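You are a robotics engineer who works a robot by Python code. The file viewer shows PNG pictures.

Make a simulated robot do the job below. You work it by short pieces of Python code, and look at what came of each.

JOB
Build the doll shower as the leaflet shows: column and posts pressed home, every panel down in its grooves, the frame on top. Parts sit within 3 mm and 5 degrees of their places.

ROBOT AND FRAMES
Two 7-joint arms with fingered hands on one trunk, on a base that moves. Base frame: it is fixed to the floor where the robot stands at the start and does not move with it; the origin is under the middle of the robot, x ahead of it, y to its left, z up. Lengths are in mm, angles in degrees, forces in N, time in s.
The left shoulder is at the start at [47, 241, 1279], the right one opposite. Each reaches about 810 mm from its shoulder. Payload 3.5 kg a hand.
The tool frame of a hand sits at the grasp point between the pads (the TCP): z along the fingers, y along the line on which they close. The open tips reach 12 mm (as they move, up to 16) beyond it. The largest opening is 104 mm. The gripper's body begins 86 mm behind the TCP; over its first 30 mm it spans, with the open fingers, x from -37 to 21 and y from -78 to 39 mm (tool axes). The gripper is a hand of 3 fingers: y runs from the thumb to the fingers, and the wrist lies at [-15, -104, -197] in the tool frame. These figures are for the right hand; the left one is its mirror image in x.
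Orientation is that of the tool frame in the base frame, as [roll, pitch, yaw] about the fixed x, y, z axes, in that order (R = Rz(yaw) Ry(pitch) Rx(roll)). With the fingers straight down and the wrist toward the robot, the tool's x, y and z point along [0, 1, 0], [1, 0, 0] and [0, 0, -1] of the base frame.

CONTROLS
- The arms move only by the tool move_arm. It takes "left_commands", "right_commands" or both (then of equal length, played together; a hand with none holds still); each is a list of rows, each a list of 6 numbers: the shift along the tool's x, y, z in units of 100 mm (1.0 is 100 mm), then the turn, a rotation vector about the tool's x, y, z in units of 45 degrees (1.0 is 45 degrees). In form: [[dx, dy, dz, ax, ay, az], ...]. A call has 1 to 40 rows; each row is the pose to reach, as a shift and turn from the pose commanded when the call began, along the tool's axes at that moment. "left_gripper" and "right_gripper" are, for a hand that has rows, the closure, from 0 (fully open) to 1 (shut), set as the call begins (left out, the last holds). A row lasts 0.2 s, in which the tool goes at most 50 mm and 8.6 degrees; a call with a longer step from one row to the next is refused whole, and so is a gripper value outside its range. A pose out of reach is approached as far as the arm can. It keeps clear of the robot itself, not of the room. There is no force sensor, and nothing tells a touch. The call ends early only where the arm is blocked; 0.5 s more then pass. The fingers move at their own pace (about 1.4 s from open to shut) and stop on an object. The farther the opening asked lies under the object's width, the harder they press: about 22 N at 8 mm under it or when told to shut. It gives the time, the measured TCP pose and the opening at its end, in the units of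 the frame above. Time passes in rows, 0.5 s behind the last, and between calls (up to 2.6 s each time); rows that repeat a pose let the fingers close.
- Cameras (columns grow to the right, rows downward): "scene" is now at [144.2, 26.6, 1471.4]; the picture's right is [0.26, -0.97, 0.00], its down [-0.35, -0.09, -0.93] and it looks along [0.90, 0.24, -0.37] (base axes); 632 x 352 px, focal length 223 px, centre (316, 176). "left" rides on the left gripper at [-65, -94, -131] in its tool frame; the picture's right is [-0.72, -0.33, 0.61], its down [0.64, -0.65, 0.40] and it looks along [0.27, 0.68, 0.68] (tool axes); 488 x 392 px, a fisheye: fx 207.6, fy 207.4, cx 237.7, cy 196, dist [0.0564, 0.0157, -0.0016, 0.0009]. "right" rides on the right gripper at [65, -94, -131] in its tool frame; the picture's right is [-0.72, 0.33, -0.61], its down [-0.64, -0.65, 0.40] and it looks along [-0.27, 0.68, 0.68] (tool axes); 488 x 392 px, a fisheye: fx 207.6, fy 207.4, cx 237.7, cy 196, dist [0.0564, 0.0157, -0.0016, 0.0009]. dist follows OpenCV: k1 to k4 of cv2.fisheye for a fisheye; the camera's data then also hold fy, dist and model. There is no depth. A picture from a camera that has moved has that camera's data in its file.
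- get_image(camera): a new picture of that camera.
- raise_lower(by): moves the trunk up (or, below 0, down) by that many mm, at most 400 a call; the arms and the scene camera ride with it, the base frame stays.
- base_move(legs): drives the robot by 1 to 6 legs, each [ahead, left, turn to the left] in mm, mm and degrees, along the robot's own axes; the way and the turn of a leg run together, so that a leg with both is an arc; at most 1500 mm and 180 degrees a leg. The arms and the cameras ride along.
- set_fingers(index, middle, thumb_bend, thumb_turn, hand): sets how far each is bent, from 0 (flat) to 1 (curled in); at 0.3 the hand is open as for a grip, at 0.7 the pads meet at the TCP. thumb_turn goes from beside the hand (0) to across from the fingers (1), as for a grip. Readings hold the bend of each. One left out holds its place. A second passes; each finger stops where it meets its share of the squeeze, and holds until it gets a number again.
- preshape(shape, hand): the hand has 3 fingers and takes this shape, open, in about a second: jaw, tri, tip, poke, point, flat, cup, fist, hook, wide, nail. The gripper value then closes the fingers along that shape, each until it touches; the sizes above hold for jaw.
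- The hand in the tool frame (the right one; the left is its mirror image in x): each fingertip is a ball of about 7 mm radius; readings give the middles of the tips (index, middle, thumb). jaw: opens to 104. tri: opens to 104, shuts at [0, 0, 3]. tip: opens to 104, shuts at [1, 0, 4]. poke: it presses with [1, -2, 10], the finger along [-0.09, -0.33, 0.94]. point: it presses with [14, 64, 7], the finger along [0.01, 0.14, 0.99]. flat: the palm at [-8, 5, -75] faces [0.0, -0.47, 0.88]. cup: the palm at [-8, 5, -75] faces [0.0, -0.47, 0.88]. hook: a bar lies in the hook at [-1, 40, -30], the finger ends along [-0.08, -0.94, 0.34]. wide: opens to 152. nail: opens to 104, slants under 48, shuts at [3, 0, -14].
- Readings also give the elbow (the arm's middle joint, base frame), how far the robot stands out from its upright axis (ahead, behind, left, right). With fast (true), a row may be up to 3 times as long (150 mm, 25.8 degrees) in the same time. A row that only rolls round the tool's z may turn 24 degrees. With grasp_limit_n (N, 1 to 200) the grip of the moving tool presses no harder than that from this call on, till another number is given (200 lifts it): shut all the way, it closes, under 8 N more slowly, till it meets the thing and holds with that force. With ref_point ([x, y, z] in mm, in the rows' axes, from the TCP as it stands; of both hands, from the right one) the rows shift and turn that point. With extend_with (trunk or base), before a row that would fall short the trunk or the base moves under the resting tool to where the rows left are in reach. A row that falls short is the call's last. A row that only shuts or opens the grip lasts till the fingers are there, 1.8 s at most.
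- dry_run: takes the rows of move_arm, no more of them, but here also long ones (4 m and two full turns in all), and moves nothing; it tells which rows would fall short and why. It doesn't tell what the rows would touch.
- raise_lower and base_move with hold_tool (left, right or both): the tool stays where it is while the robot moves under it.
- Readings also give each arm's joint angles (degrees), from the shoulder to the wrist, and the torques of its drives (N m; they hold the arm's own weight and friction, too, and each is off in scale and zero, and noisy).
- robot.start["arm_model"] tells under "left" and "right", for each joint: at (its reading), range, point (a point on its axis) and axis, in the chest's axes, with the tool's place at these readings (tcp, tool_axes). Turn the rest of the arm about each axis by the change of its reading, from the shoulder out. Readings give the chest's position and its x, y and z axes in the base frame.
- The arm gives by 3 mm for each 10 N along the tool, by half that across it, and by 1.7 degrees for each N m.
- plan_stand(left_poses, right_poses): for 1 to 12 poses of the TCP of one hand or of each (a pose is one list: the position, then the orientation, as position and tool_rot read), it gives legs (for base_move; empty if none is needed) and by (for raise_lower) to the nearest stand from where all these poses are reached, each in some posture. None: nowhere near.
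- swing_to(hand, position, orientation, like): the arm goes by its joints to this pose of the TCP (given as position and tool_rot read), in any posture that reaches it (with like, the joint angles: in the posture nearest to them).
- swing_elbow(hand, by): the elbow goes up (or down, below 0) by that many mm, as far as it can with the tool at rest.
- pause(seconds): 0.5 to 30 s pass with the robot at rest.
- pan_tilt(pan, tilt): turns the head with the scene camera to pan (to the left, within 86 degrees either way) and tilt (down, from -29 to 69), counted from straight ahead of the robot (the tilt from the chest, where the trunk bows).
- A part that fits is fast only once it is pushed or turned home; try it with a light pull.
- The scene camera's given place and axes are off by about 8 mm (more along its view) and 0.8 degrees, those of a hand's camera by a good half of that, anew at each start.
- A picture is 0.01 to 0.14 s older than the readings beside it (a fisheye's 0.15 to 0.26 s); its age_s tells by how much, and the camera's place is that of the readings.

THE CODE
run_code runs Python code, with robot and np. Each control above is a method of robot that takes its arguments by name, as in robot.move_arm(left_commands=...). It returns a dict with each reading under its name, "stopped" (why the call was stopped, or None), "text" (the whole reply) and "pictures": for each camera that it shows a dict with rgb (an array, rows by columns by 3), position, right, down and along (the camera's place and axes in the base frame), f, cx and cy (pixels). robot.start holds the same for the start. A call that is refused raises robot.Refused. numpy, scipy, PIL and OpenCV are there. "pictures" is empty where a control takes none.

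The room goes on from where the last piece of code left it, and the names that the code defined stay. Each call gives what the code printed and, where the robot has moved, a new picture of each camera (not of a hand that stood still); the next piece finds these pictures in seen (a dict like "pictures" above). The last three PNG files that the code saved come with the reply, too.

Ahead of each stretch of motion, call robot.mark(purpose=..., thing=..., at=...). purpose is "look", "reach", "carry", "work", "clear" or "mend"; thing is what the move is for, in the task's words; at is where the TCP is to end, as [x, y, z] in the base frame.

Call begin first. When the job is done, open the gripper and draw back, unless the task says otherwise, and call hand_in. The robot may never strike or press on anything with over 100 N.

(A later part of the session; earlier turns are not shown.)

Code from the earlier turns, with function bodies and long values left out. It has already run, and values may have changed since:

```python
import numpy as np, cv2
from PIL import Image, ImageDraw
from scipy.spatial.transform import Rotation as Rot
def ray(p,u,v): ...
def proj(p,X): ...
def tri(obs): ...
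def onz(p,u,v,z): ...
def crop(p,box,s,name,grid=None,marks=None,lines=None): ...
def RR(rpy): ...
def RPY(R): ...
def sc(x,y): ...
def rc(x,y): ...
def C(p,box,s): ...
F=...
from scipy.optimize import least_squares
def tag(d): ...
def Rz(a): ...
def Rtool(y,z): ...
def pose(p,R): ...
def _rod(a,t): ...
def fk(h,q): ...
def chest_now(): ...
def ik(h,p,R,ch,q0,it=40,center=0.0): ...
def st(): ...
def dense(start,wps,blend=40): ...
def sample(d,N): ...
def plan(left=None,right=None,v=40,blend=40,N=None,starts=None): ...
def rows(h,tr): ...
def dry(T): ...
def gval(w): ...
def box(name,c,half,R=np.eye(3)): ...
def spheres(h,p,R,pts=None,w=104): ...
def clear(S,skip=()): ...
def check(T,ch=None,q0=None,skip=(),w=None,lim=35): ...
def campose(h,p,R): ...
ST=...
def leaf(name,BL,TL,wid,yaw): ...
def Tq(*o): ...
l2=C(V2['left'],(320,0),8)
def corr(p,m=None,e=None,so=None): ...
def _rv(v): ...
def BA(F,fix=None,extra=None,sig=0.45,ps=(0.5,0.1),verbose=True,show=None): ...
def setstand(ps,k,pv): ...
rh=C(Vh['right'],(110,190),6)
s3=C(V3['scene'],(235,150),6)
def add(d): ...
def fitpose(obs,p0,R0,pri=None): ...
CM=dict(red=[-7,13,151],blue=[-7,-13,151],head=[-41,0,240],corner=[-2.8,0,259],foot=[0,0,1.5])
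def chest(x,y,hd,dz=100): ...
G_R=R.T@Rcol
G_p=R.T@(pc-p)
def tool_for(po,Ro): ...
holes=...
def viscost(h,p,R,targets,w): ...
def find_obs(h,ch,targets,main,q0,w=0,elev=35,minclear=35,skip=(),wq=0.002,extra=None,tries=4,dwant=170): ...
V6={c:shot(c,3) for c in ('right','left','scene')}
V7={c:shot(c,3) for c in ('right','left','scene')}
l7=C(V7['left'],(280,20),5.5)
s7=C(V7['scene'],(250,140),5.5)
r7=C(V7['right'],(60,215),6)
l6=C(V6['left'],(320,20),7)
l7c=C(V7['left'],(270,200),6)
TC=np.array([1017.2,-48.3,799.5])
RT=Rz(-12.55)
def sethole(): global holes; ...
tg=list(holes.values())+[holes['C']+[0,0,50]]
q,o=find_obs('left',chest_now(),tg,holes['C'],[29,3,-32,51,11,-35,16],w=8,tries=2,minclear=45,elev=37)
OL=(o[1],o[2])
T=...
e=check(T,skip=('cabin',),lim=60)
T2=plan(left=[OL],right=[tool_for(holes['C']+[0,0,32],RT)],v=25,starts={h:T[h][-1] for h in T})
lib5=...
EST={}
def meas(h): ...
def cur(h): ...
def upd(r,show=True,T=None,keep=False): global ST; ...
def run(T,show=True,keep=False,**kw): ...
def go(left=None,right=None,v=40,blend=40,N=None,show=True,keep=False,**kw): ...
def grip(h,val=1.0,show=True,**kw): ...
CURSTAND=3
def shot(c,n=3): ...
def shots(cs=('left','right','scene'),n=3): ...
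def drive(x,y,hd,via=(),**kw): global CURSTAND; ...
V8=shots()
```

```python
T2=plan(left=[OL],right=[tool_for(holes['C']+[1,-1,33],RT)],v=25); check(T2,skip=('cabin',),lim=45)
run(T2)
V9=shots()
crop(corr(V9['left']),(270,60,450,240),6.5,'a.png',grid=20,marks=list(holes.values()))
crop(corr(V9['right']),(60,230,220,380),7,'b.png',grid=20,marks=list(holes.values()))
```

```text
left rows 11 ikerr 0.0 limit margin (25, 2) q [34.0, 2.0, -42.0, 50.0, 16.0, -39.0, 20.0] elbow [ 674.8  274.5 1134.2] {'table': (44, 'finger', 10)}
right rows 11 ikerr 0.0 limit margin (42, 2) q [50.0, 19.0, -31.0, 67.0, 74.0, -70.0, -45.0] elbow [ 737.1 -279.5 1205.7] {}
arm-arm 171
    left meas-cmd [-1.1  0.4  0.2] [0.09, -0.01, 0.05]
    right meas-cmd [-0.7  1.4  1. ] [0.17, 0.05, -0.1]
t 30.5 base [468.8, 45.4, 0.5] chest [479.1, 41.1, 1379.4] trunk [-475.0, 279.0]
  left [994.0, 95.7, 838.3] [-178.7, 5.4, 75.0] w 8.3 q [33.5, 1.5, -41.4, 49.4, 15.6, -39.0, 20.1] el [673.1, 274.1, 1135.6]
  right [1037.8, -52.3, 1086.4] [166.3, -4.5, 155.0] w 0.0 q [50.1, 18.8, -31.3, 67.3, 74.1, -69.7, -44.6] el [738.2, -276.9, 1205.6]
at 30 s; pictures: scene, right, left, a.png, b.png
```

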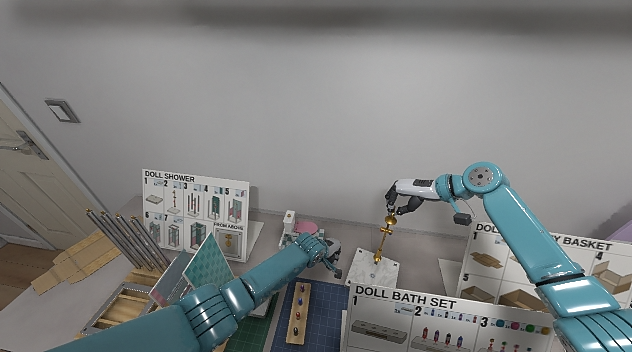

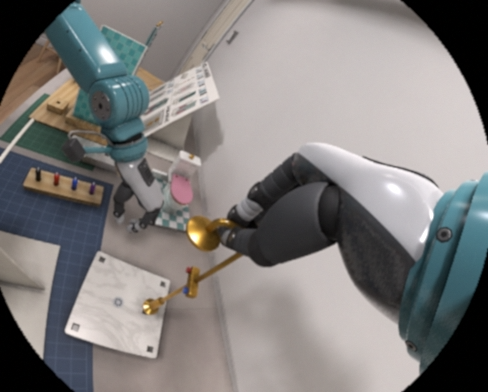

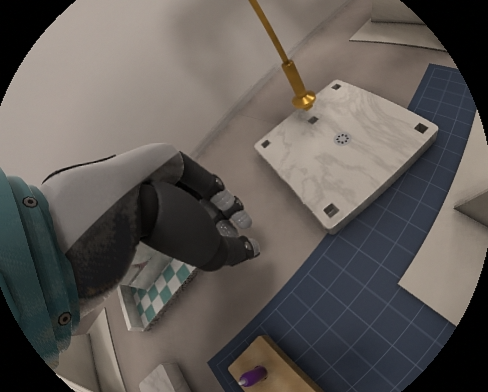

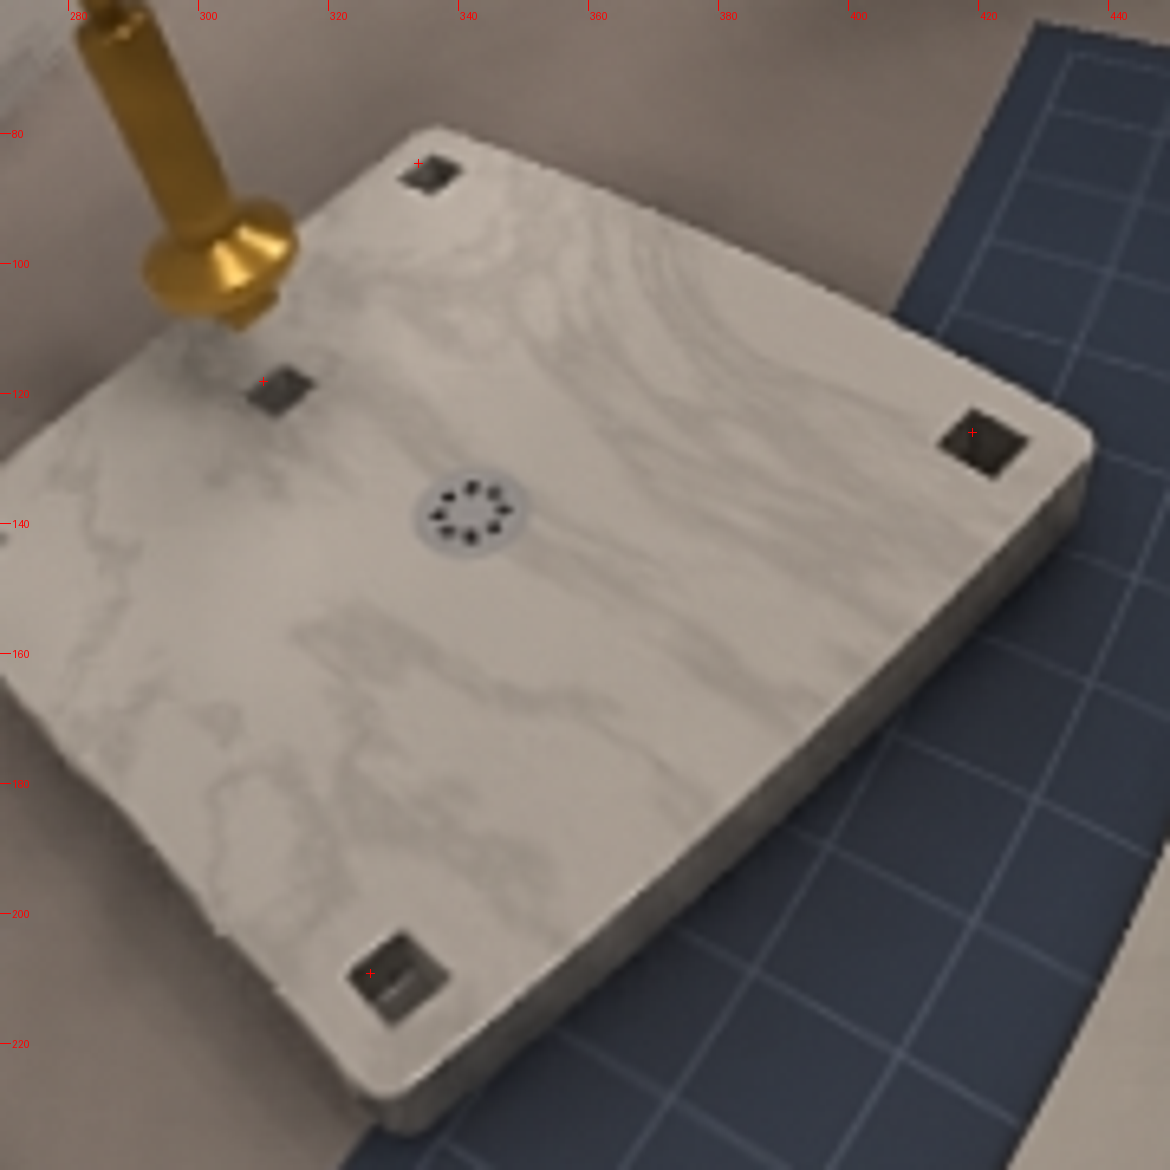

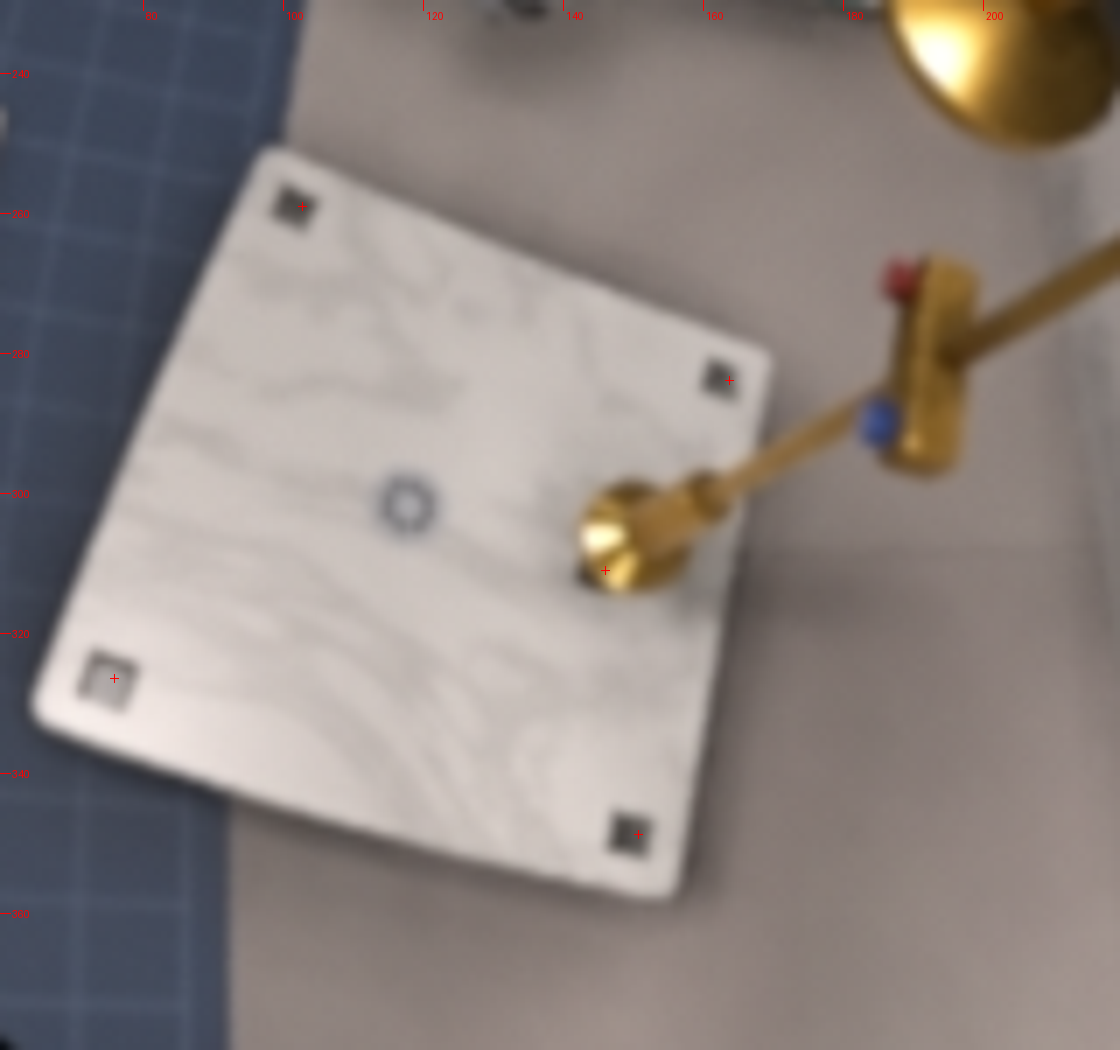

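```python
def blob(p,u,v,r=6,it=3):
    I=cv2.cvtColor(p['rgb'],cv2.COLOR_RGB2GRAY).astype(float); V,U=np.mgrid[:I.shape[0],:I.shape[1]]
    for k in range(it):
        d=np.hypot(U-u,V-v); ring=(d>r*.85)&(d<=r*1.1); bg=np.percentile(I[ring],60); m=d<=r*.9; dk=np.percentile(I[m],8)
        w=np.clip(((bg-I)/(bg-dk)-.2)/.4,0,1)*m; u,v=(w*U).sum()/w.sum(),(w*V).sum()/w.sum()
    return (p,u,v,0.2)
l8=C(V8['left'],(300,60),6.5); r8=C(V8['right'],(110,200),7); l9=C(V9['left'],(270,60),6.5); r9=C(V9['right'],(60,230),7)
def B(t,r): 
    b=blob(t[0],t[1],t[2],r); print(np.round([b[1]-t[1],b[2]-t[2]],2).tolist(),end=' '); return b
add(dict(trayBL=[B(l8(187,575),4.5),B(r8(334,629),4.5),B((V9['left'],266,144),6.5),B(r9(719,379),4.5)],trayBR=[B(l8(457,345),4),B(r8(245,1061),5),B(l9(431,174),6),B(r9(630,835),5)],
 trayFR=[B(l8(790,537),5),B(l9(983,443),8.5),r9(108,681)+(.3,)],trayFL=[B(l8(493,821),5.5),l9(398,978)+(.25,),B(r9(293,206),5),B((V8['right'],101,267),5)],trayC=[B(l8(379,488),5),B(r8(215,811),4.5),B(l9(280,391),7)],
 drain=[l8(506,569)+(.3,),r8(36,751)+(.3,),l9(471,512)+(.2,),r9(407,506)+(.3,)],bathFoot=[l8(738,1052)],blueBR=[l8(835,246),l9(1037,20),l7(929,494)]))
def ex(X):
    h=[X['tray'+k] for k in ('FL','BL','BR','FR')]; zs=np.array([X[k][2] for k in ('trayFL','trayBL','trayBR','trayFR','trayC','drain')])
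    return list((zs-zs.mean())/.15)+list((h[0]+h[2]-h[1]-h[3])[:2]/.1)+[(h[1]-h[0])@(h[3]-h[0])/129/.1]
W=BA(F,ps=(0.9,0.13),extra=ex,show=['tray','drain','hold','pin'])
h=[W['tray'+k] for k in ('FL','BL','BR','FR')]
print(np.linalg.norm(h[1]-h[0]),np.linalg.norm(h[3]-h[0]),np.degrees(np.arctan2(*(h[1]-h[0])[1::-1])),np.mean(h,0))
```

```text
[0.18, 0.2] [0.08, 0.23] [-0.71, -0.53] [0.19, 0.22] [0.24, 0.13] [0.11, 0.08] [0.09, 0.15] [0.06, -0.01] [0.23, 0.04] [0.06, 0.16] [0.16, 0.26] [0.12, 0.15] [-1.69, -0.55] [-0.04, 0.13] [0.19, 0.03] [-0.47, 0.14] scene [-1.62, -0.46, 3.64, -0.65, 0.6, -0.02] [1.52, 1.65, 1.47, 0.13, 0.13, 0.11]
left [-0.01, 0.81, 0.85, 0.17, 0.21, -0.22] [0.98, 1.08, 1.28, 0.11, 0.1, 0.1]
right [0.52, 1.44, 1.98, -0.45, 0.39, -0.42] [0.8, 0.78, 1.18, 0.11, 0.1, 0.1]
stands {0: [-1.04, -0.23, 0.06, -0.0], 1: [0.34, 0.44, -0.1, 0.0], 2: [-0.0, -0.0, 0.0, -0.0], 3: [1.13, 0.81, 0.01, 0.02]}
pic err rms [0.41, 0.49, 0.3, 0.08, 0.06, 0.04]
pin1 [ 856.1  741.9 1098.7] [1.9 1.4 1.7] [0.3, 0.3, 0.2, 0.4, 0.2]
pin2 [ 857.3  697.5 1098.7] [1.6 1.3 1.6] [0.3, 0.3, 0.3, 0.1, 0.1, 0.2]
pin3 [ 859.9  652.4 1098.7] [1.5 1.3 1.6] [0.2, 0.5, 0.4, 0.1, 0.6, 0.1]
pin4 [ 862.4  607.7 1098.4] [1.4 1.2 1.5] [0.1, 0.9, 0.2, 0.3, 1.0, 0.1, 0.3]
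col [708.4 425.7 811. ] [1.4 1.2 2.2] [0.6, 1.0, 0.4, 0.5, 0.8, 0.5, 0.5, 1.6, 0.4, 0.8, 0.4]
p2bf [765.9 482.9 810.9] [1.4 1.2 2. ] [0.4, 1.9, 0.2, 1.3, 0.5, 1.0, 0.1]
ttf [ 769.9  402.4 1065.3] [0.9 0.9 1.4] [1.7, 0.3, 0.9, 0.6, 0.5, 0.3, 0.2, 0.4, 0.5, 0.1, 0.4]
trayFL [968.   27.5 798.2] [1.3 1.2 1.7] [0.5, 0.1, 0.2, 0.7, 0.0, 0.2, 0.1, 0.2, 0.1, 0.2]
trayBL [1093.8   -0.1  798.1] [1.6 1.4 1.7] [0.7, 0.1, 0.1, 0.2, 0.4, 0.0, 0.3, 0.0, 0.1, 0.0, 0.1]
trayC [1058.6  -57.8  798.1] [1.6 1.4 1.7] [0.2, 0.1, 0.1, 0.2, 0.2, 0.2, 0.1, 0.1, 0.2]
drain [1007.6  -47.2  798.2] [1.5 1.4 1.7] [0.4, 0.4, 0.1, 0.0, 0.1, 0.3, 0.2, 0.3, 0.1, 0.3]
hold [708.8 425.5 810.1] [1.1 1.1 2.6] [0.2, 0.1, 0.1, 0.2]
trayBR [1066.3 -125.7  798.1] [1.7 1.5 1.7] [0.1, 0.1, 0.1, 0.1, 0.1, 0.1, 0.1]
trayFR [940.4 -98.1 798.1] [1.4 1.4 1.7] [0.1, 0.1, 0.1, 0.1, 0.2]
128.8442241410222 128.57847199589423 -12.376789515137352 [1017.1  -49.1  798.1]
at 30 s; pictures: none, as the robot has not moved
```

```python
lib6=r'''
def reg(p,obs,ps=(1.5,0.25),quiet=False):
    q0=dict(p); q0.pop('E',None)
    def res(e): return np.concatenate([((proj(corr(q0,None,e),X)-o[1:3])/(o[3] if len(o)>3 else .35)) for X,o in obs]+[e/np.array([ps[0]]*3+[ps[1]]*3)])
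    s=least_squares(res,np.zeros(6),loss='soft_l1',f_scale=2); p['E']=s.x
    if not quiet: print('reg',p['cam'],np.round(s.x,2).tolist(),'res',np.round(s.fun[:-6],1).tolist())
    return p
def cam(p): return corr(p,None,p.get('E'))
def circ(c,r,z,n=32): return np.array([[c[0]+r*np.cos(t),c[1]+r*np.sin(t),z] for t in np.linspace(0,2*np.pi,n+1)])
def sq(c,h,z,hy=None):
    hy=h if hy is None else hy
    return np.array([[c[0]+a*h,c[1]+b*hy,z] for a,b in ((1,1),(1,-1),(-1,-1),(-1,1),(1,1))],float)
def view(p,ctr,half,s,name,polys=(),marks=(),gamma=1.0):
    q=cam(p); c=proj(q,ctr) if len(ctr)==3 else np.array(ctr); hx,hy=(half,half) if np.isscalar(half) else half
    bx=(int(c[0]-hx),int(c[1]-hy)); bx=bx+(bx[0]+2*hx,bx[1]+2*hy)
    rgb=p['rgb'] if gamma==1 else (255*(p['rgb']/255.)**gamma).astype(np.uint8)
    im=Image.fromarray(rgb).crop(bx); im=im.resize((im.width*s,im.height*s),Image.BICUBIC); d=ImageDraw.Draw(im)
    f=lambda u,v:((u-bx[0]+.5)*s,(v-bx[1]+.5)*s); cols=[(255,0,0),(0,255,0),(0,120,255),(255,0,255)]
    for k,grp in enumerate(polys):
        for P in grp:
            P=np.array(P,float); P=np.concatenate([np.linspace(P[i],P[i+1],8 if np.linalg.norm(P[i]-P[i+1])>15 else 2) for i in range(len(P)-1)])
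            d.line([f(*a) for a in proj(q,P)],fill=cols[k%4])
    for m in marks:
        x,y=f(*proj(q,m)); d.line([x-5,y,x+5,y],fill=(255,0,0)); d.line([x,y-5,x,y+5],fill=(255,0,0))
    if name: im.save(name)
    return C(p,bx,s),im
def side(ims,name):
    W_=sum(i.width for i in ims); H=max(i.height for i in ims); o=Image.new('RGB',(W_,H)); x=0
    for i in ims: o.paste(i,(x,0)); x+=i.width
    o.save(name)
def fitpose(obs,p0,R0,pri=None,extra=None,quiet=False):
    cs={id(o[0]):cam(o[0]) for m,o in obs}
    def res(x):
        R=_rv(np.radians(x[3:]))@R0; r=[(proj(cs[id(o[0])],p0+x[:3]+R@np.array(m))-o[1:3])/(o[3] if len(o)>3 else .35) for m,o in obs]
        if extra: r.append(np.atleast_1d(extra(p0+x[:3],R)))
        if pri is not None: r.append(x/np.array(pri))
        return np.concatenate(r)
    s=least_squares(res,np.zeros(6),loss='soft_l1',f_scale=2); sd=np.sqrt(np.diag(np.linalg.pinv(s.jac.T@s.jac)))
    if not quiet: print('fit res',np.round(s.fun,1).tolist(),'sd',np.round(sd,2).tolist())
    return p0+s.x[:3],_rv(np.radians(s.x[3:]))@R0
def tf(P,p,R): return [np.array(a)@R.T+p for a in P]
def regtray(p,keys=('FL','BL','BR','FR','C','D'),extra=(),quiet=False):
    p.pop('E',None); obs=list(extra)
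    for it in range(2):
        q=cam(p); obs=list(extra)
        for k in keys:
            u,v=proj(q,holes[k]); P=proj(q,tf([sq([0,0],7.5 if k=='D' else 5,0)],holes[k],RT)[0]); r=np.linalg.norm(P-[u,v],axis=1).max()*(.8 if k=='D' else 1)+2.2
            if not(r<u<p['rgb'].shape[1]-r and r<v<p['rgb'].shape[0]-r): continue
            b=blob(p,u,v,r,5); obs.append((holes[k],b[:3]+(.35 if k=='D' else .2,)))
        reg(p,obs,quiet=quiet or it==0)
    return p
'''
open('lib6.py','w').write(lib6); exec(lib6)
TC=np.array([1017.1,-49.1,798.1]); RT=Rz(-12.38); xp,yp=RT[:,0],RT[:,1]; HS=64.35
def sethole():
    global holes
    holes=dict(FL=TC+RT@[-HS,HS,0],BL=TC+RT@[HS,HS,0],BR=TC+RT@[HS,-HS,0],FR=TC+RT@[-HS,-HS,0],C=TC+RT@[42.4,0,0],D=TC+RT@[-9.7,0,0])
sethole()
regtray(V9['left']); regtray(V9['right'],('FL','BL','BR','D'),extra=[(holes['FR'],r9(108,681))])
p,R=meas('right'); po=p+R@G_p; Ro=R@G_R
foot=[circ([0,0],11.5,0),circ([0,0],5.5,8),circ([0,0],5.5,50),sq([0,0],3.5,-14)]
HP=[tf([sq([0,0],5,0)],holes[k],RT)[0] for k in ('FL','BL','BR','FR','C')]
fl,a=view(V9['left'],po+[0,0,8],40,13,'a.png',[tf(foot,po,Ro),HP])
fr,b=view(V9['right'],po+[0,0,90],(45,35),13,'b.png',[tf(foot,po,Ro),HP],[po+Ro@m for m in CM.values()])
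view(V9['left'],holes['FL'],14,24,'c.png',[[],HP])
print(RT.T@(po-holes['C']))
```

```text
reg left [-2.54, -0.79, 0.24, 0.04, 0.14, 0.05] res [-0.5, 0.5, -0.6, 0.3, 0.5, 0.5, -0.4, -1.0, 3.8, -0.7, -1.7, 0.2]
reg right [0.2, 0.7, 0.84, -0.03, 0.13, -0.12] res [-0.3, -0.3, -0.1, 0.5, 0.2, -0.2, -0.3, -0.3, 0.9, 0.3]
[-0.6  1.8 35.4]
at 30 s; pictures: a.png, b.png, c.png
```

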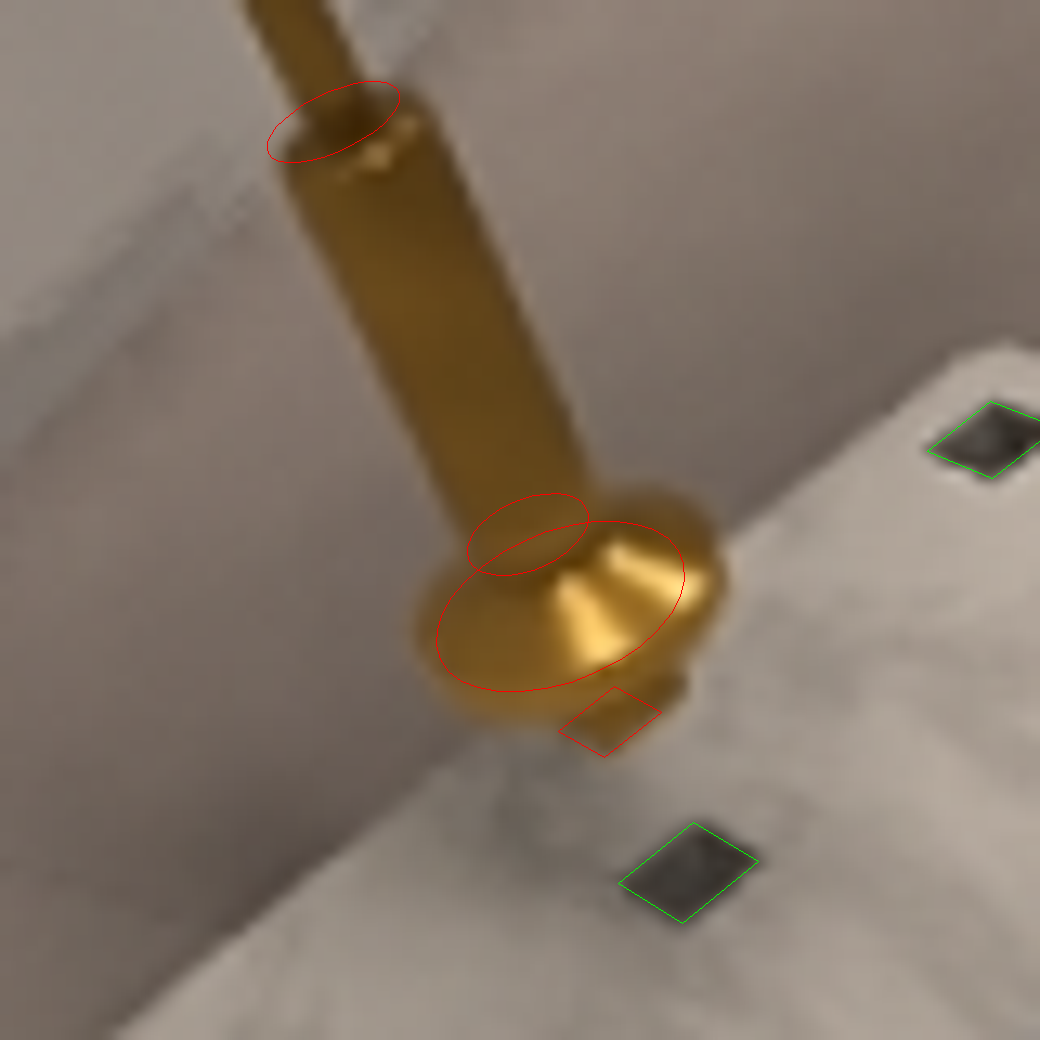

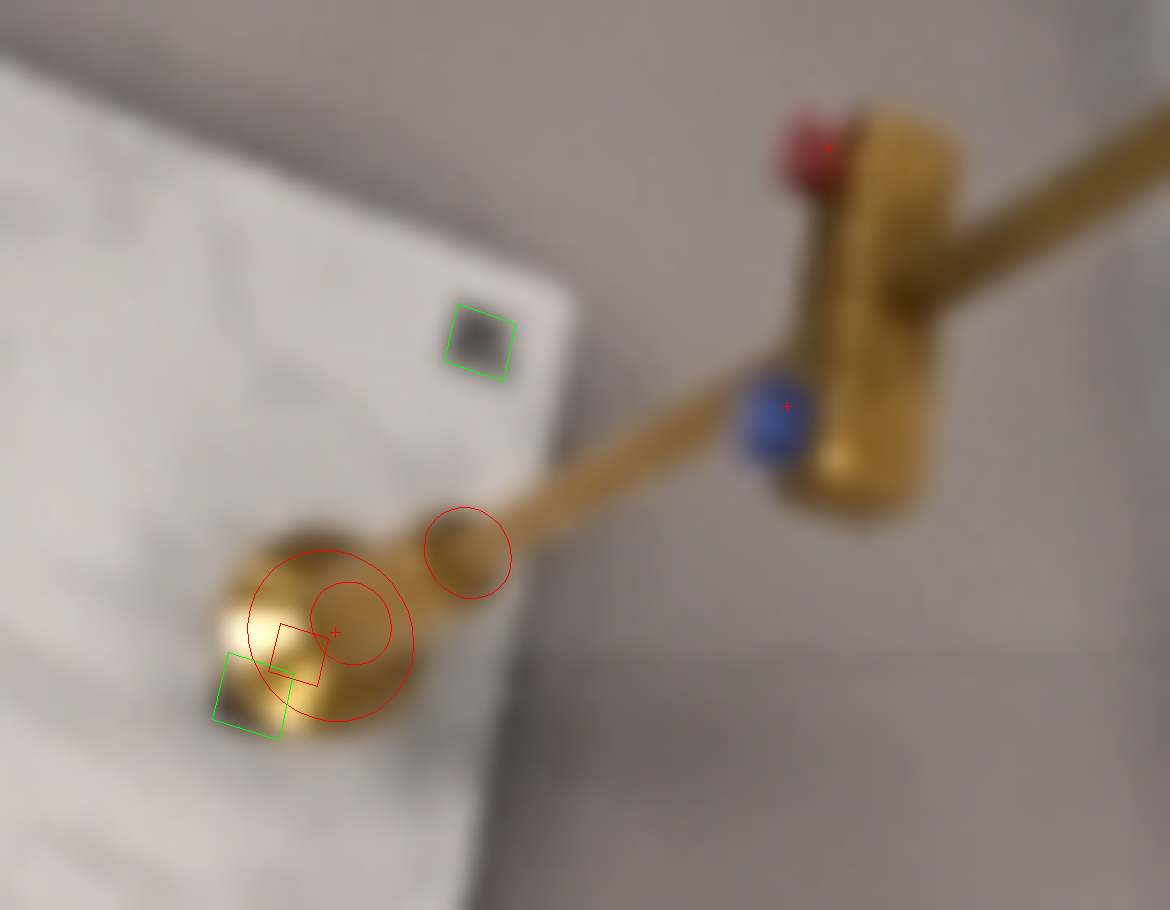

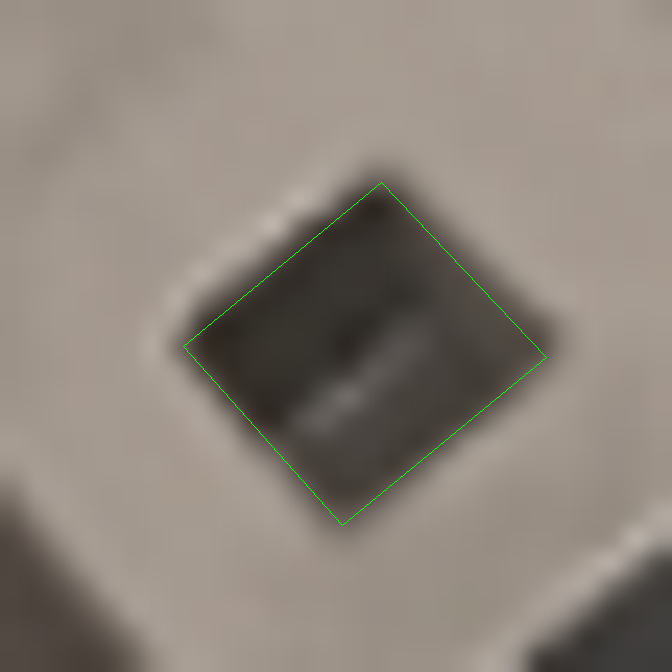

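```python
lib7=r'''
from scipy.spatial import ConvexHull
from scipy.ndimage import map_coordinates
def hulls(q,pieces):
    out=[]
    for P in pieces:
        U=proj(q,P); h=ConvexHull(U,qhull_options='QJ'); out.append((U[h.vertices],h.equations))
    return out
def sdf(H,X): return np.min([(X@e[:,:2].T+e[:,2]).max(1) for v,e in H],0)
def contour(H,step=1.0):
    pts=[];ns=[]
    for i,(v,e) in enumerate(H):
        V=np.vstack([v,v[:1]]); L=np.linalg.norm(np.diff(V,axis=0),axis=1); s=np.concatenate([[0],np.cumsum(L)]); t=np.arange(0,s[-1],step)
        k=np.clip(np.searchsorted(s,t,side='right')-1,0,len(L)-1); d=(V[k+1]-V[k])/np.maximum(L[k,None],1e-9); X=V[k]+d*(t-s[k])[:,None]; n=np.stack([d[:,1],-d[:,0]],1)
        o=[h for j,h in enumerate(H) if j!=i]; m=sdf(o,X+.3*n)>0.6 if o else np.ones(len(X),bool)
        pts.append(X[m]); ns.append(n[m])
    return np.vstack(pts),np.vstack(ns)
def edges(p,X,n,rng=2.0,thr=5,chan=None,sign=0):
    I=p['rgb'].astype(float); t=np.arange(-rng-1,rng+1.01,.25); tg=np.stack([-n[:,1],n[:,0]],1)
    if chan is not None: I=(I@np.array(chan,float))[...,None]
    pr=0
    for o in (-.7,0,.7):
        Q=X[:,None]+o*tg[:,None]+t[None,:,None]*n[:,None]; pr=pr+np.stack([map_coordinates(I[...,c],[Q[...,1],Q[...,0]],order=3 if 0 else 1,mode='nearest') for c in range(I.shape[2])],-1)/3
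    D=pr[:,4:]-pr[:,:-4]; g=np.sqrt((D**2).mean(-1)); tt=t[2:-2]
    if sign: g=g*(D.mean(-1)*sign>0)
    k=(g*np.exp(-.5*(tt/(rng*1.2))**2)).argmax(1); gm=g[np.arange(len(g)),k]
    w=np.clip(g-.6*gm[:,None],0,None)*(np.abs(tt[None]-tt[k][:,None])<=1.5); off=(w*tt).sum(1)/np.maximum(w.sum(1),1e-9)
    ok=(gm>thr)&(np.abs(off)<rng)&(X[:,0]>3)&(X[:,1]>3)&(X[:,0]<I.shape[1]-3)&(X[:,1]<I.shape[0]-3)
    return X+n*off[:,None],ok,gm
def silfit(model,x0,pri,pics,keep=None,rngs=(2.5,1.8,1.3,1.3),chan=None,sign=0,thr=5,extra=None,sig=.5,quiet=False):
    x0=np.array(x0,float); x=x0.copy(); qs=[cam(p) for p in pics]; pri=np.array(pri,float)
    for rg in rngs:
        E=[]
        for i,(p,q) in enumerate(zip(pics,qs)):
            X,n=contour(hulls(q,model(x,i))); Y,ok,gm=edges(p,X,n,rg,thr,chan,sign)
            if keep: ok&=keep(i,q,X,x)
            E.append(Y[ok])
        def res(y):
            r=[sdf(hulls(q,model(y,i)),E[i])/sig for i,q in enumerate(qs) if len(E[i])]+[(y-x0)/pri]
            if extra: r.append(np.atleast_1d(extra(y)))
            return np.concatenate(r)
        s=least_squares(res,x,loss='cauchy',f_scale=1.2,diff_step=None,jac=lambda y:np.stack([(res(y+d)-res(y-d))/.1 for d in np.eye(len(y))*.05],1),max_nfev=12); x=s.x
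    sd=np.sqrt(np.diag(np.linalg.pinv(s.jac.T@s.jac)))
    if not quiet: print('n',[len(e) for e in E],'med res',round(float(np.median(np.abs(s.fun))*sig),2),'\n x',np.round(x,2).tolist(),'\n sd',np.round(sd,2).tolist())
    return x,E
def showfit(p,pieces,E,ctr,half,s,polys=(),gamma=1.0):
    f,im=view(p,ctr,half,s,None,[[],polys],gamma=gamma); _,u0,v0=f(0,0); d=ImageDraw.Draw(im); X,n=contour(hulls(cam(p),pieces),.25)
    for u,v in X: d.point(((u-u0)*s,(v-v0)*s),fill=(255,0,0))
    if E is not None:
        for u,v in E: d.ellipse([(u-u0)*s-1,(v-v0)*s-1,(u-u0)*s+1,(v-v0)*s+1],fill=(0,255,255))
    return im
'''
open('lib7.py','w').write(lib7); exec(lib7)
regtray(V8['left']); regtray(V8['right'],('FL','BL','BR','C','D'))
# x: pos V9 (3), pos V8 (3), rot(3), flange r, rim h, cone h, sleeve r, sleeve h, peg half, peg len, rod r
def colpieces(po,Ro,g):
    fr_,rh_,ch_,sr,sh,ph,pl,rr=g
    P=[np.vstack([circ([0,0],fr_,0,24),circ([0,0],fr_,rh_,24),circ([0,0],sr,ch_,24)]),np.vstack([circ([0,0],sr,5,24),circ([0,0],sr,sh,24)]),np.vstack([sq([0,0],ph,-pl),sq([0,0],ph,0)])]
    P+=[np.vstack([circ([0,0],rr,z,12),circ([0,0],rr,z+31,12)]) for z in (45,75,105)]
    return tf(P,po,Ro)
def model(x,i): return colpieces(holes['C']+RT@(x[0:3] if i<2 else x[3:6]),RT@_rv(np.radians(x[6:9])),x[9:])
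def keep(i,q,X,x):
    a=proj(q,holes['C']+RT@(x[0:3] if i<2 else x[3:6])); b=proj(q,holes['C']+RT@(x[0:3] if i<2 else x[3:6])+[0,0,125]); return (X-a)@(b-a)<(b-a)@(b-a)
pics=[V9['left'],V9['right'],V8['left'],V8['right']]
x,E=silfit(model,[-1.5,1,35, -1.5,1,67, 0,0,0, 13.5,2,8,6,48,4.6,13,3],[4,4,4,4,4,4,1,1,4,1,1,2,1,3,.5,2,.7],pics,keep,chan=[1,.3,-1.3],thr=4)
side([showfit(pics[i],model(x,i),E[i],holes['C']+[0,0,50 if i<2 else 80],(28,40),12,HP) for i in (0,1)],'a.png')
side([showfit(pics[i],model(x,i),E[i],holes['C']+[0,0,50 if i<2 else 80],(28,40),12,HP) for i in (2,3)],'b.png')
```

```text
reg left [-1.28, 0.02, 0.79, 0.12, -0.1, -0.0] res [-0.6, 0.3, 0.1, 0.6, 0.7, -0.1, -0.3, -0.4, 0.3, -0.8, -0.6, 0.4]
reg right [-0.12, -0.34, 0.76, 0.24, 0.01, -0.02] res [-0.3, 0.1, 0.1, -0.3, -0.2, -0.7, 0.2, 0.6, 0.4, 0.2]
n [249, 88, 141, 89] med res 0.1 
 x [-1.9, 1.3, 33.78, -1.99, 3.18, 66.09, 0.35, 0.9, 3.01, 13.17, 4.03, 8.0, 6.01, 49.1, 4.46, 10.38, 2.72] 
 sd [0.15, 0.09, 0.35, 0.15, 0.11, 0.41, 0.07, 0.1, 2.91, 0.13, 0.5, 2.0, 0.06, 0.43, 0.29, 0.52, 0.04]
at 30 s; pictures: a.png, b.png
```

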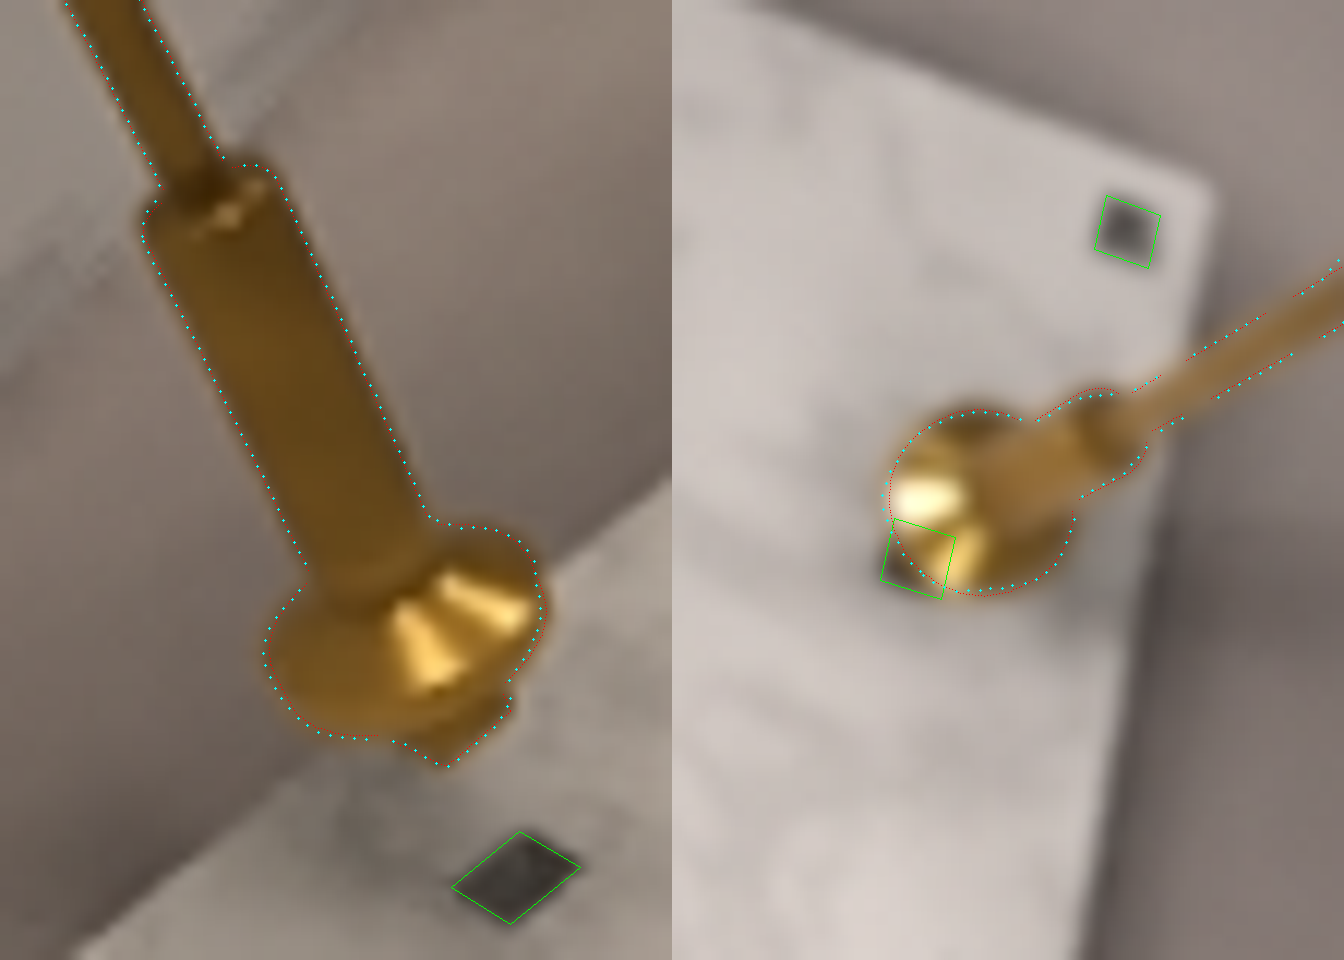

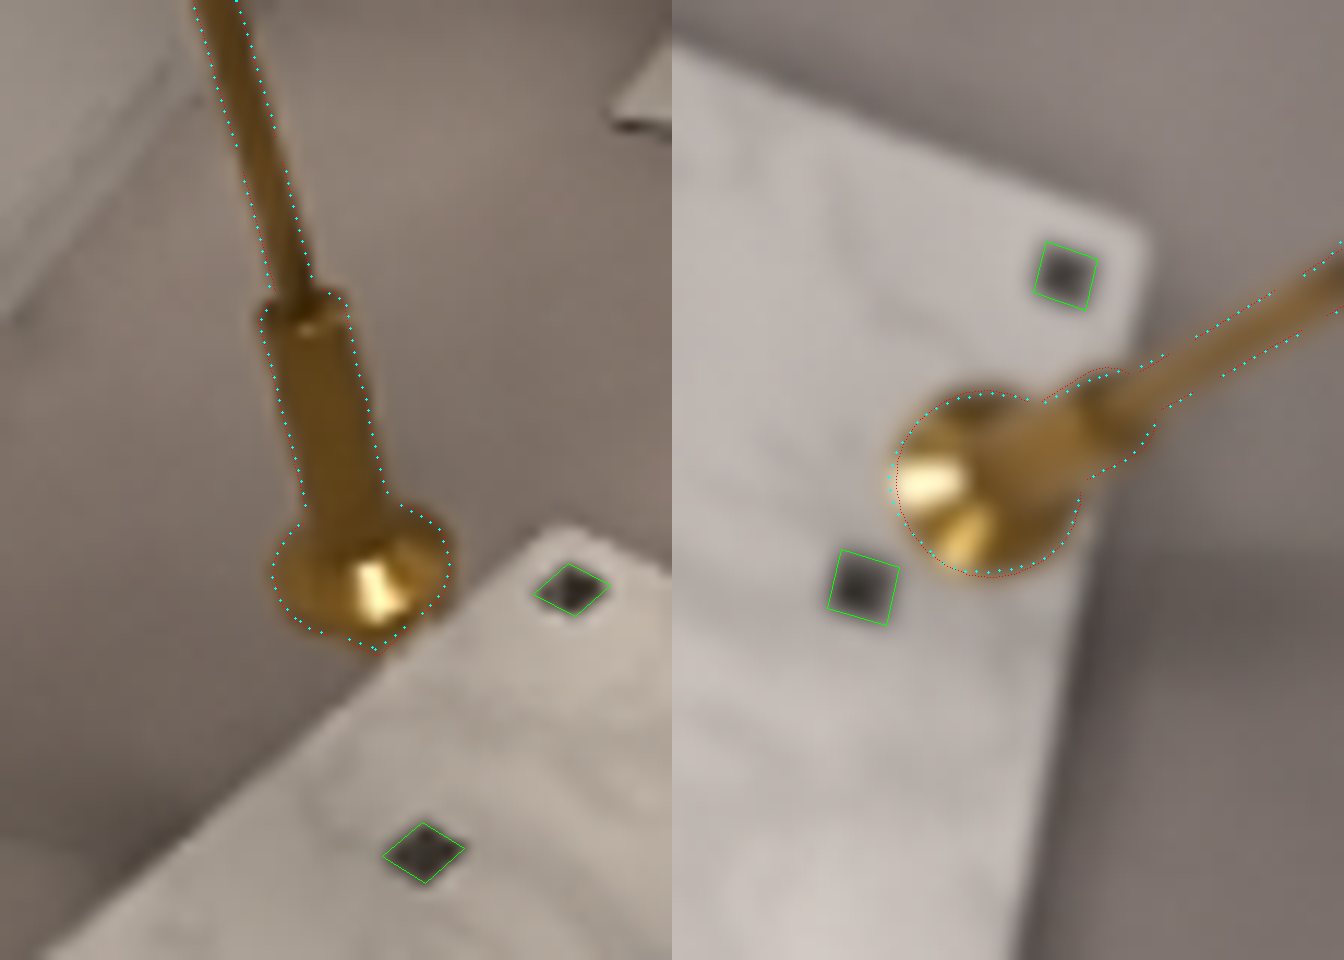

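```python
CG=x[9:].copy()
po8=holes['C']+RT@x[3:6]; Ro8=RT@_rv(np.radians(x[6:9]*[1,1,0]))
CM=dict(red=[-7.4,13,150.5],blue=[-7.4,-13,150.5],head=[-41.4,0,239.8])
f8,a=view(V8['left'],po8+[0,0,150],22,14,None,marks=[po8+Ro8@m for m in CM.values()])
g8,b=view(V8['right'],(200,255),(28,45),11,None,[tf([circ([-41.4,0],15.5,239)],po8,Ro8)],marks=[po8+Ro8@m for m in CM.values()])
side([a,b],'a.png')
```

```text
at 30 s; pictures: a.png
```

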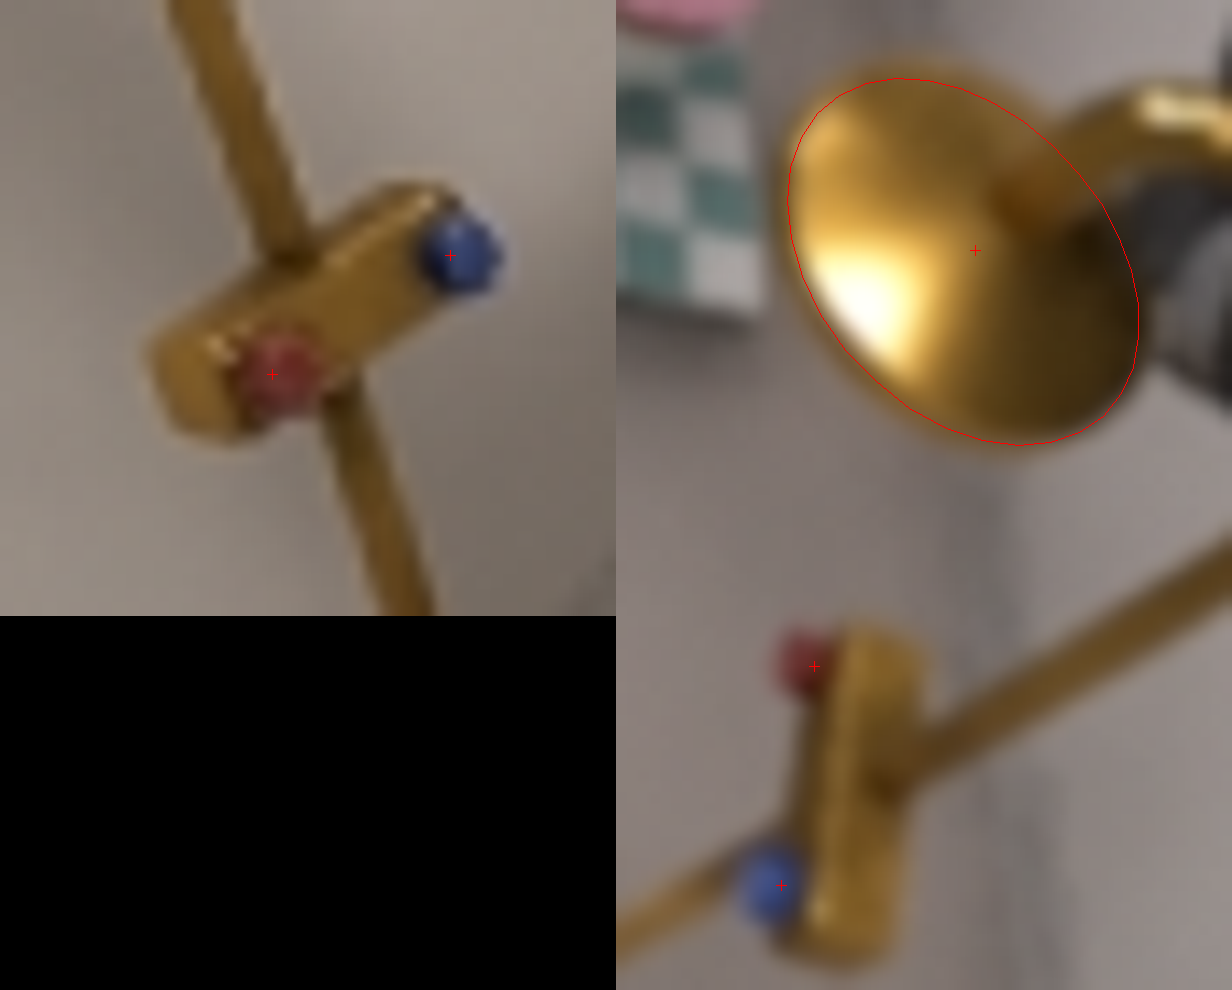

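```python
def shift(h,pm,Rm,pt,Rt):
    p,R=cur(h); D=Rt@Rm.T; return pt+D@(p-pm),D@R
pm=holes['C']+RT@x[:3]; Rm=RT@_rv(np.radians([0.35,0.75,0]))
go(right=[shift('right',pm,Rm,holes['C']+[0,0,13],RT)],v=9,keep=True)
def colmeas(z0,show=True):
    V=shots(('left','right')); regtray(V['left'],('FL','BL','BR','FR','D')); regtray(V['right'],('FL','BL','BR','D'))
    m=lambda x,i: colpieces(holes['C']+RT@x[:3],RT@_rv(np.radians([x[3],x[4],0])),CG)
    def keep(i,q,X,x):
        a=proj(q,holes['C']+RT@x[:3]); b=proj(q,holes['C']+RT@x[:3]+[0,0,125]); return (X-a)@(b-a)<(b-a)@(b-a)
    pics=[V['left'],V['right']]
    x,E=silfit(m,[0,0,z0,0,0],[3,3,3,1,1],pics,keep,chan=[1,.3,-1.3],thr=4)
    side([showfit(pics[i],m(x,i),E[i],holes['C']+[0,0,z0+12],(26,32),13,HP) for i in (0,1)],'a.png')
    return x,V
xc,V10=colmeas(13)
```

```text
right meas-cmd [-1.7  0.   0.9] [0.21, 0.24, -0.07]
t 31.7 base [468.8, 45.4, 0.5] chest [479.0, 41.1, 1379.4] trunk [-475.0, 279.0]
  left [994.0, 95.9, 838.5] [-178.7, 5.4, 75.0] w 8.3 q [33.5, 1.5, -41.4, 49.5, 15.5, -39.1, 20.2] el [674.4, 272.9, 1135.0]
  right [1035.2, -52.6, 1065.6] [166.5, -3.9, 155.0] w 0.0 q [48.4, 18.3, -31.5, 66.0, 73.6, -67.7, -47.1] el [731.1, -278.8, 1198.6]
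reg left [-0.23, -1.26, 2.08, 0.03, 0.06, 0.04] res [0.0, 0.3, 0.2, -0.3, 0.9, 0.3, -0.4, -0.5, -1.2, 0.2]
reg right [0.81, 0.27, 0.92, 0.06, 0.19, -0.12] res [-0.1, 0.2, 0.0, -0.1, -0.1, -0.1, 0.5, 0.0]
n [251, 89] med res 0.12 
 x [0.56, 1.85, 13.19, 0.35, 0.02] 
 sd [0.19, 0.1, 0.23, 0.07, 0.13]
at 32 s; pictures: scene, right, a.png
```

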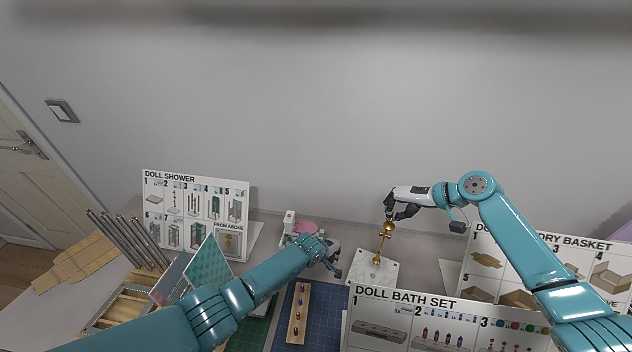

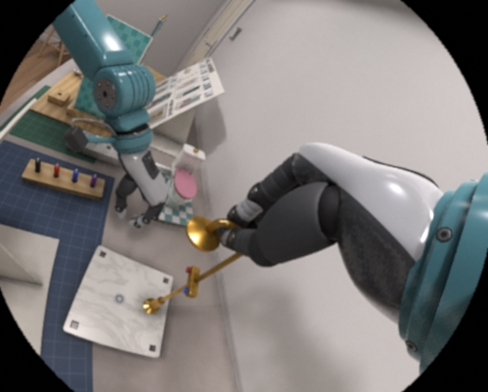

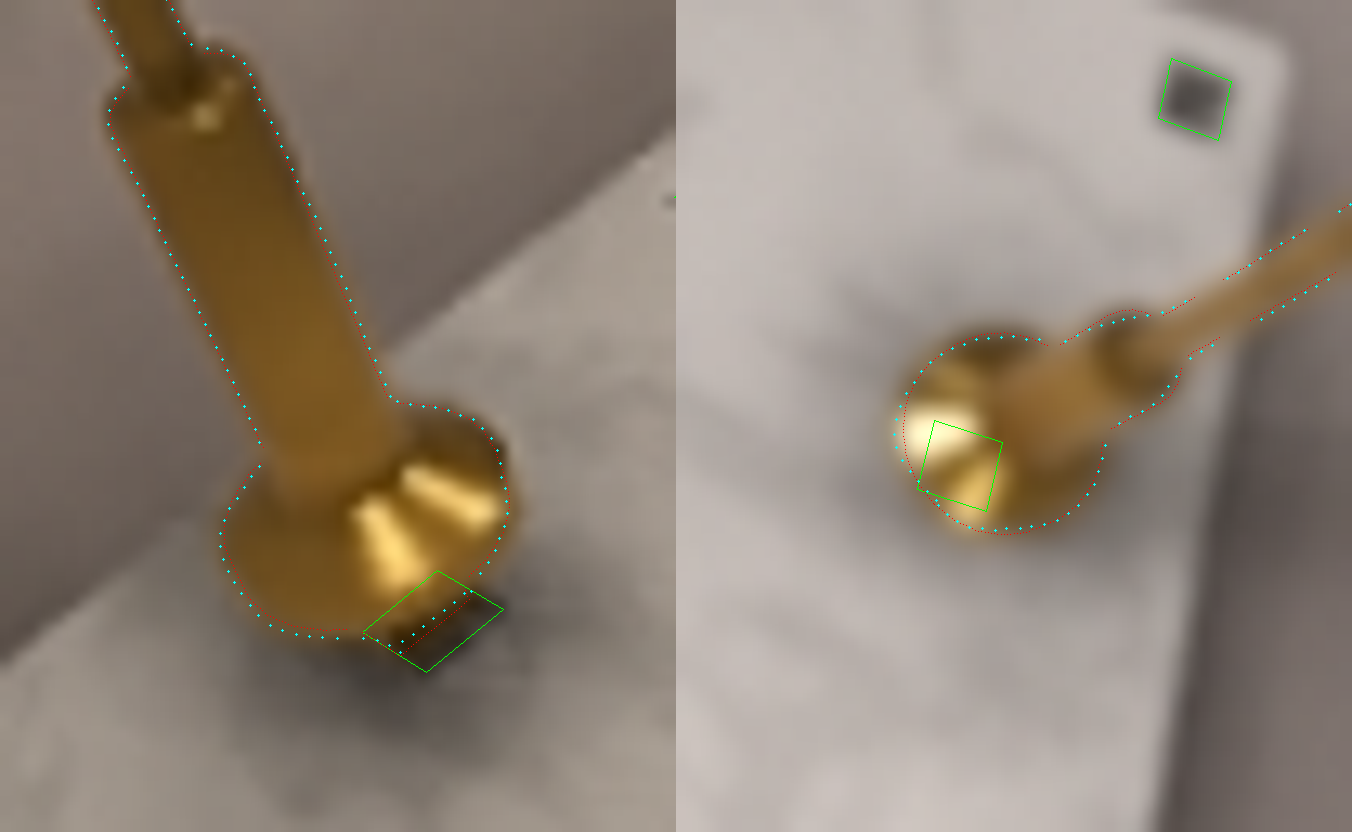

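```python
def nud(h,d,N=2,**kw):
    p,R=cur(h); return go(**{h:[(p+RT@np.array(d,float),R)]},N=N,keep=True,**kw)
nud('right',[-0.5,-1.9,-1.7],N=1)
xc,V11=colmeas(11.5)
```

```text
right meas-cmd [-0.6  0.6  0.6] [0.21, 0.24, -0.07]
t 32.1 base [468.8, 45.4, 0.5] chest [479.1, 41.0, 1379.4] trunk [-475.0, 279.0]
  left [994.1, 95.9, 838.5] [-178.7, 5.3, 75.0] w 8.3 q [33.5, 1.5, -41.4, 49.5, 15.5, -39.1, 20.2] el [674.4, 272.9, 1135.0]
  right [1035.4, -53.8, 1063.6] [166.5, -3.9, 155.0] w 0.0 q [48.2, 18.5, -31.4, 66.2, 73.7, -67.6, -47.2] el [731.2, -277.5, 1200.0]
reg left [-0.26, -1.19, 1.89, 0.01, 0.04, 0.05] res [0.1, 0.2, 0.0, -0.2, 1.0, 0.3, -0.4, -0.5, -1.0, 0.2]
reg right [1.11, 0.48, 1.04, 0.01, 0.23, -0.14] res [-0.0, -0.0, -0.1, 0.1, -0.0, -0.2, 0.5, 0.2]
n [250, 91] med res 0.11 
 x [0.87, 1.54, 12.7, 0.36, -0.02] 
 sd [0.19, 0.11, 0.23, 0.08, 0.14]
at 32 s; pictures: scene, a.png
```

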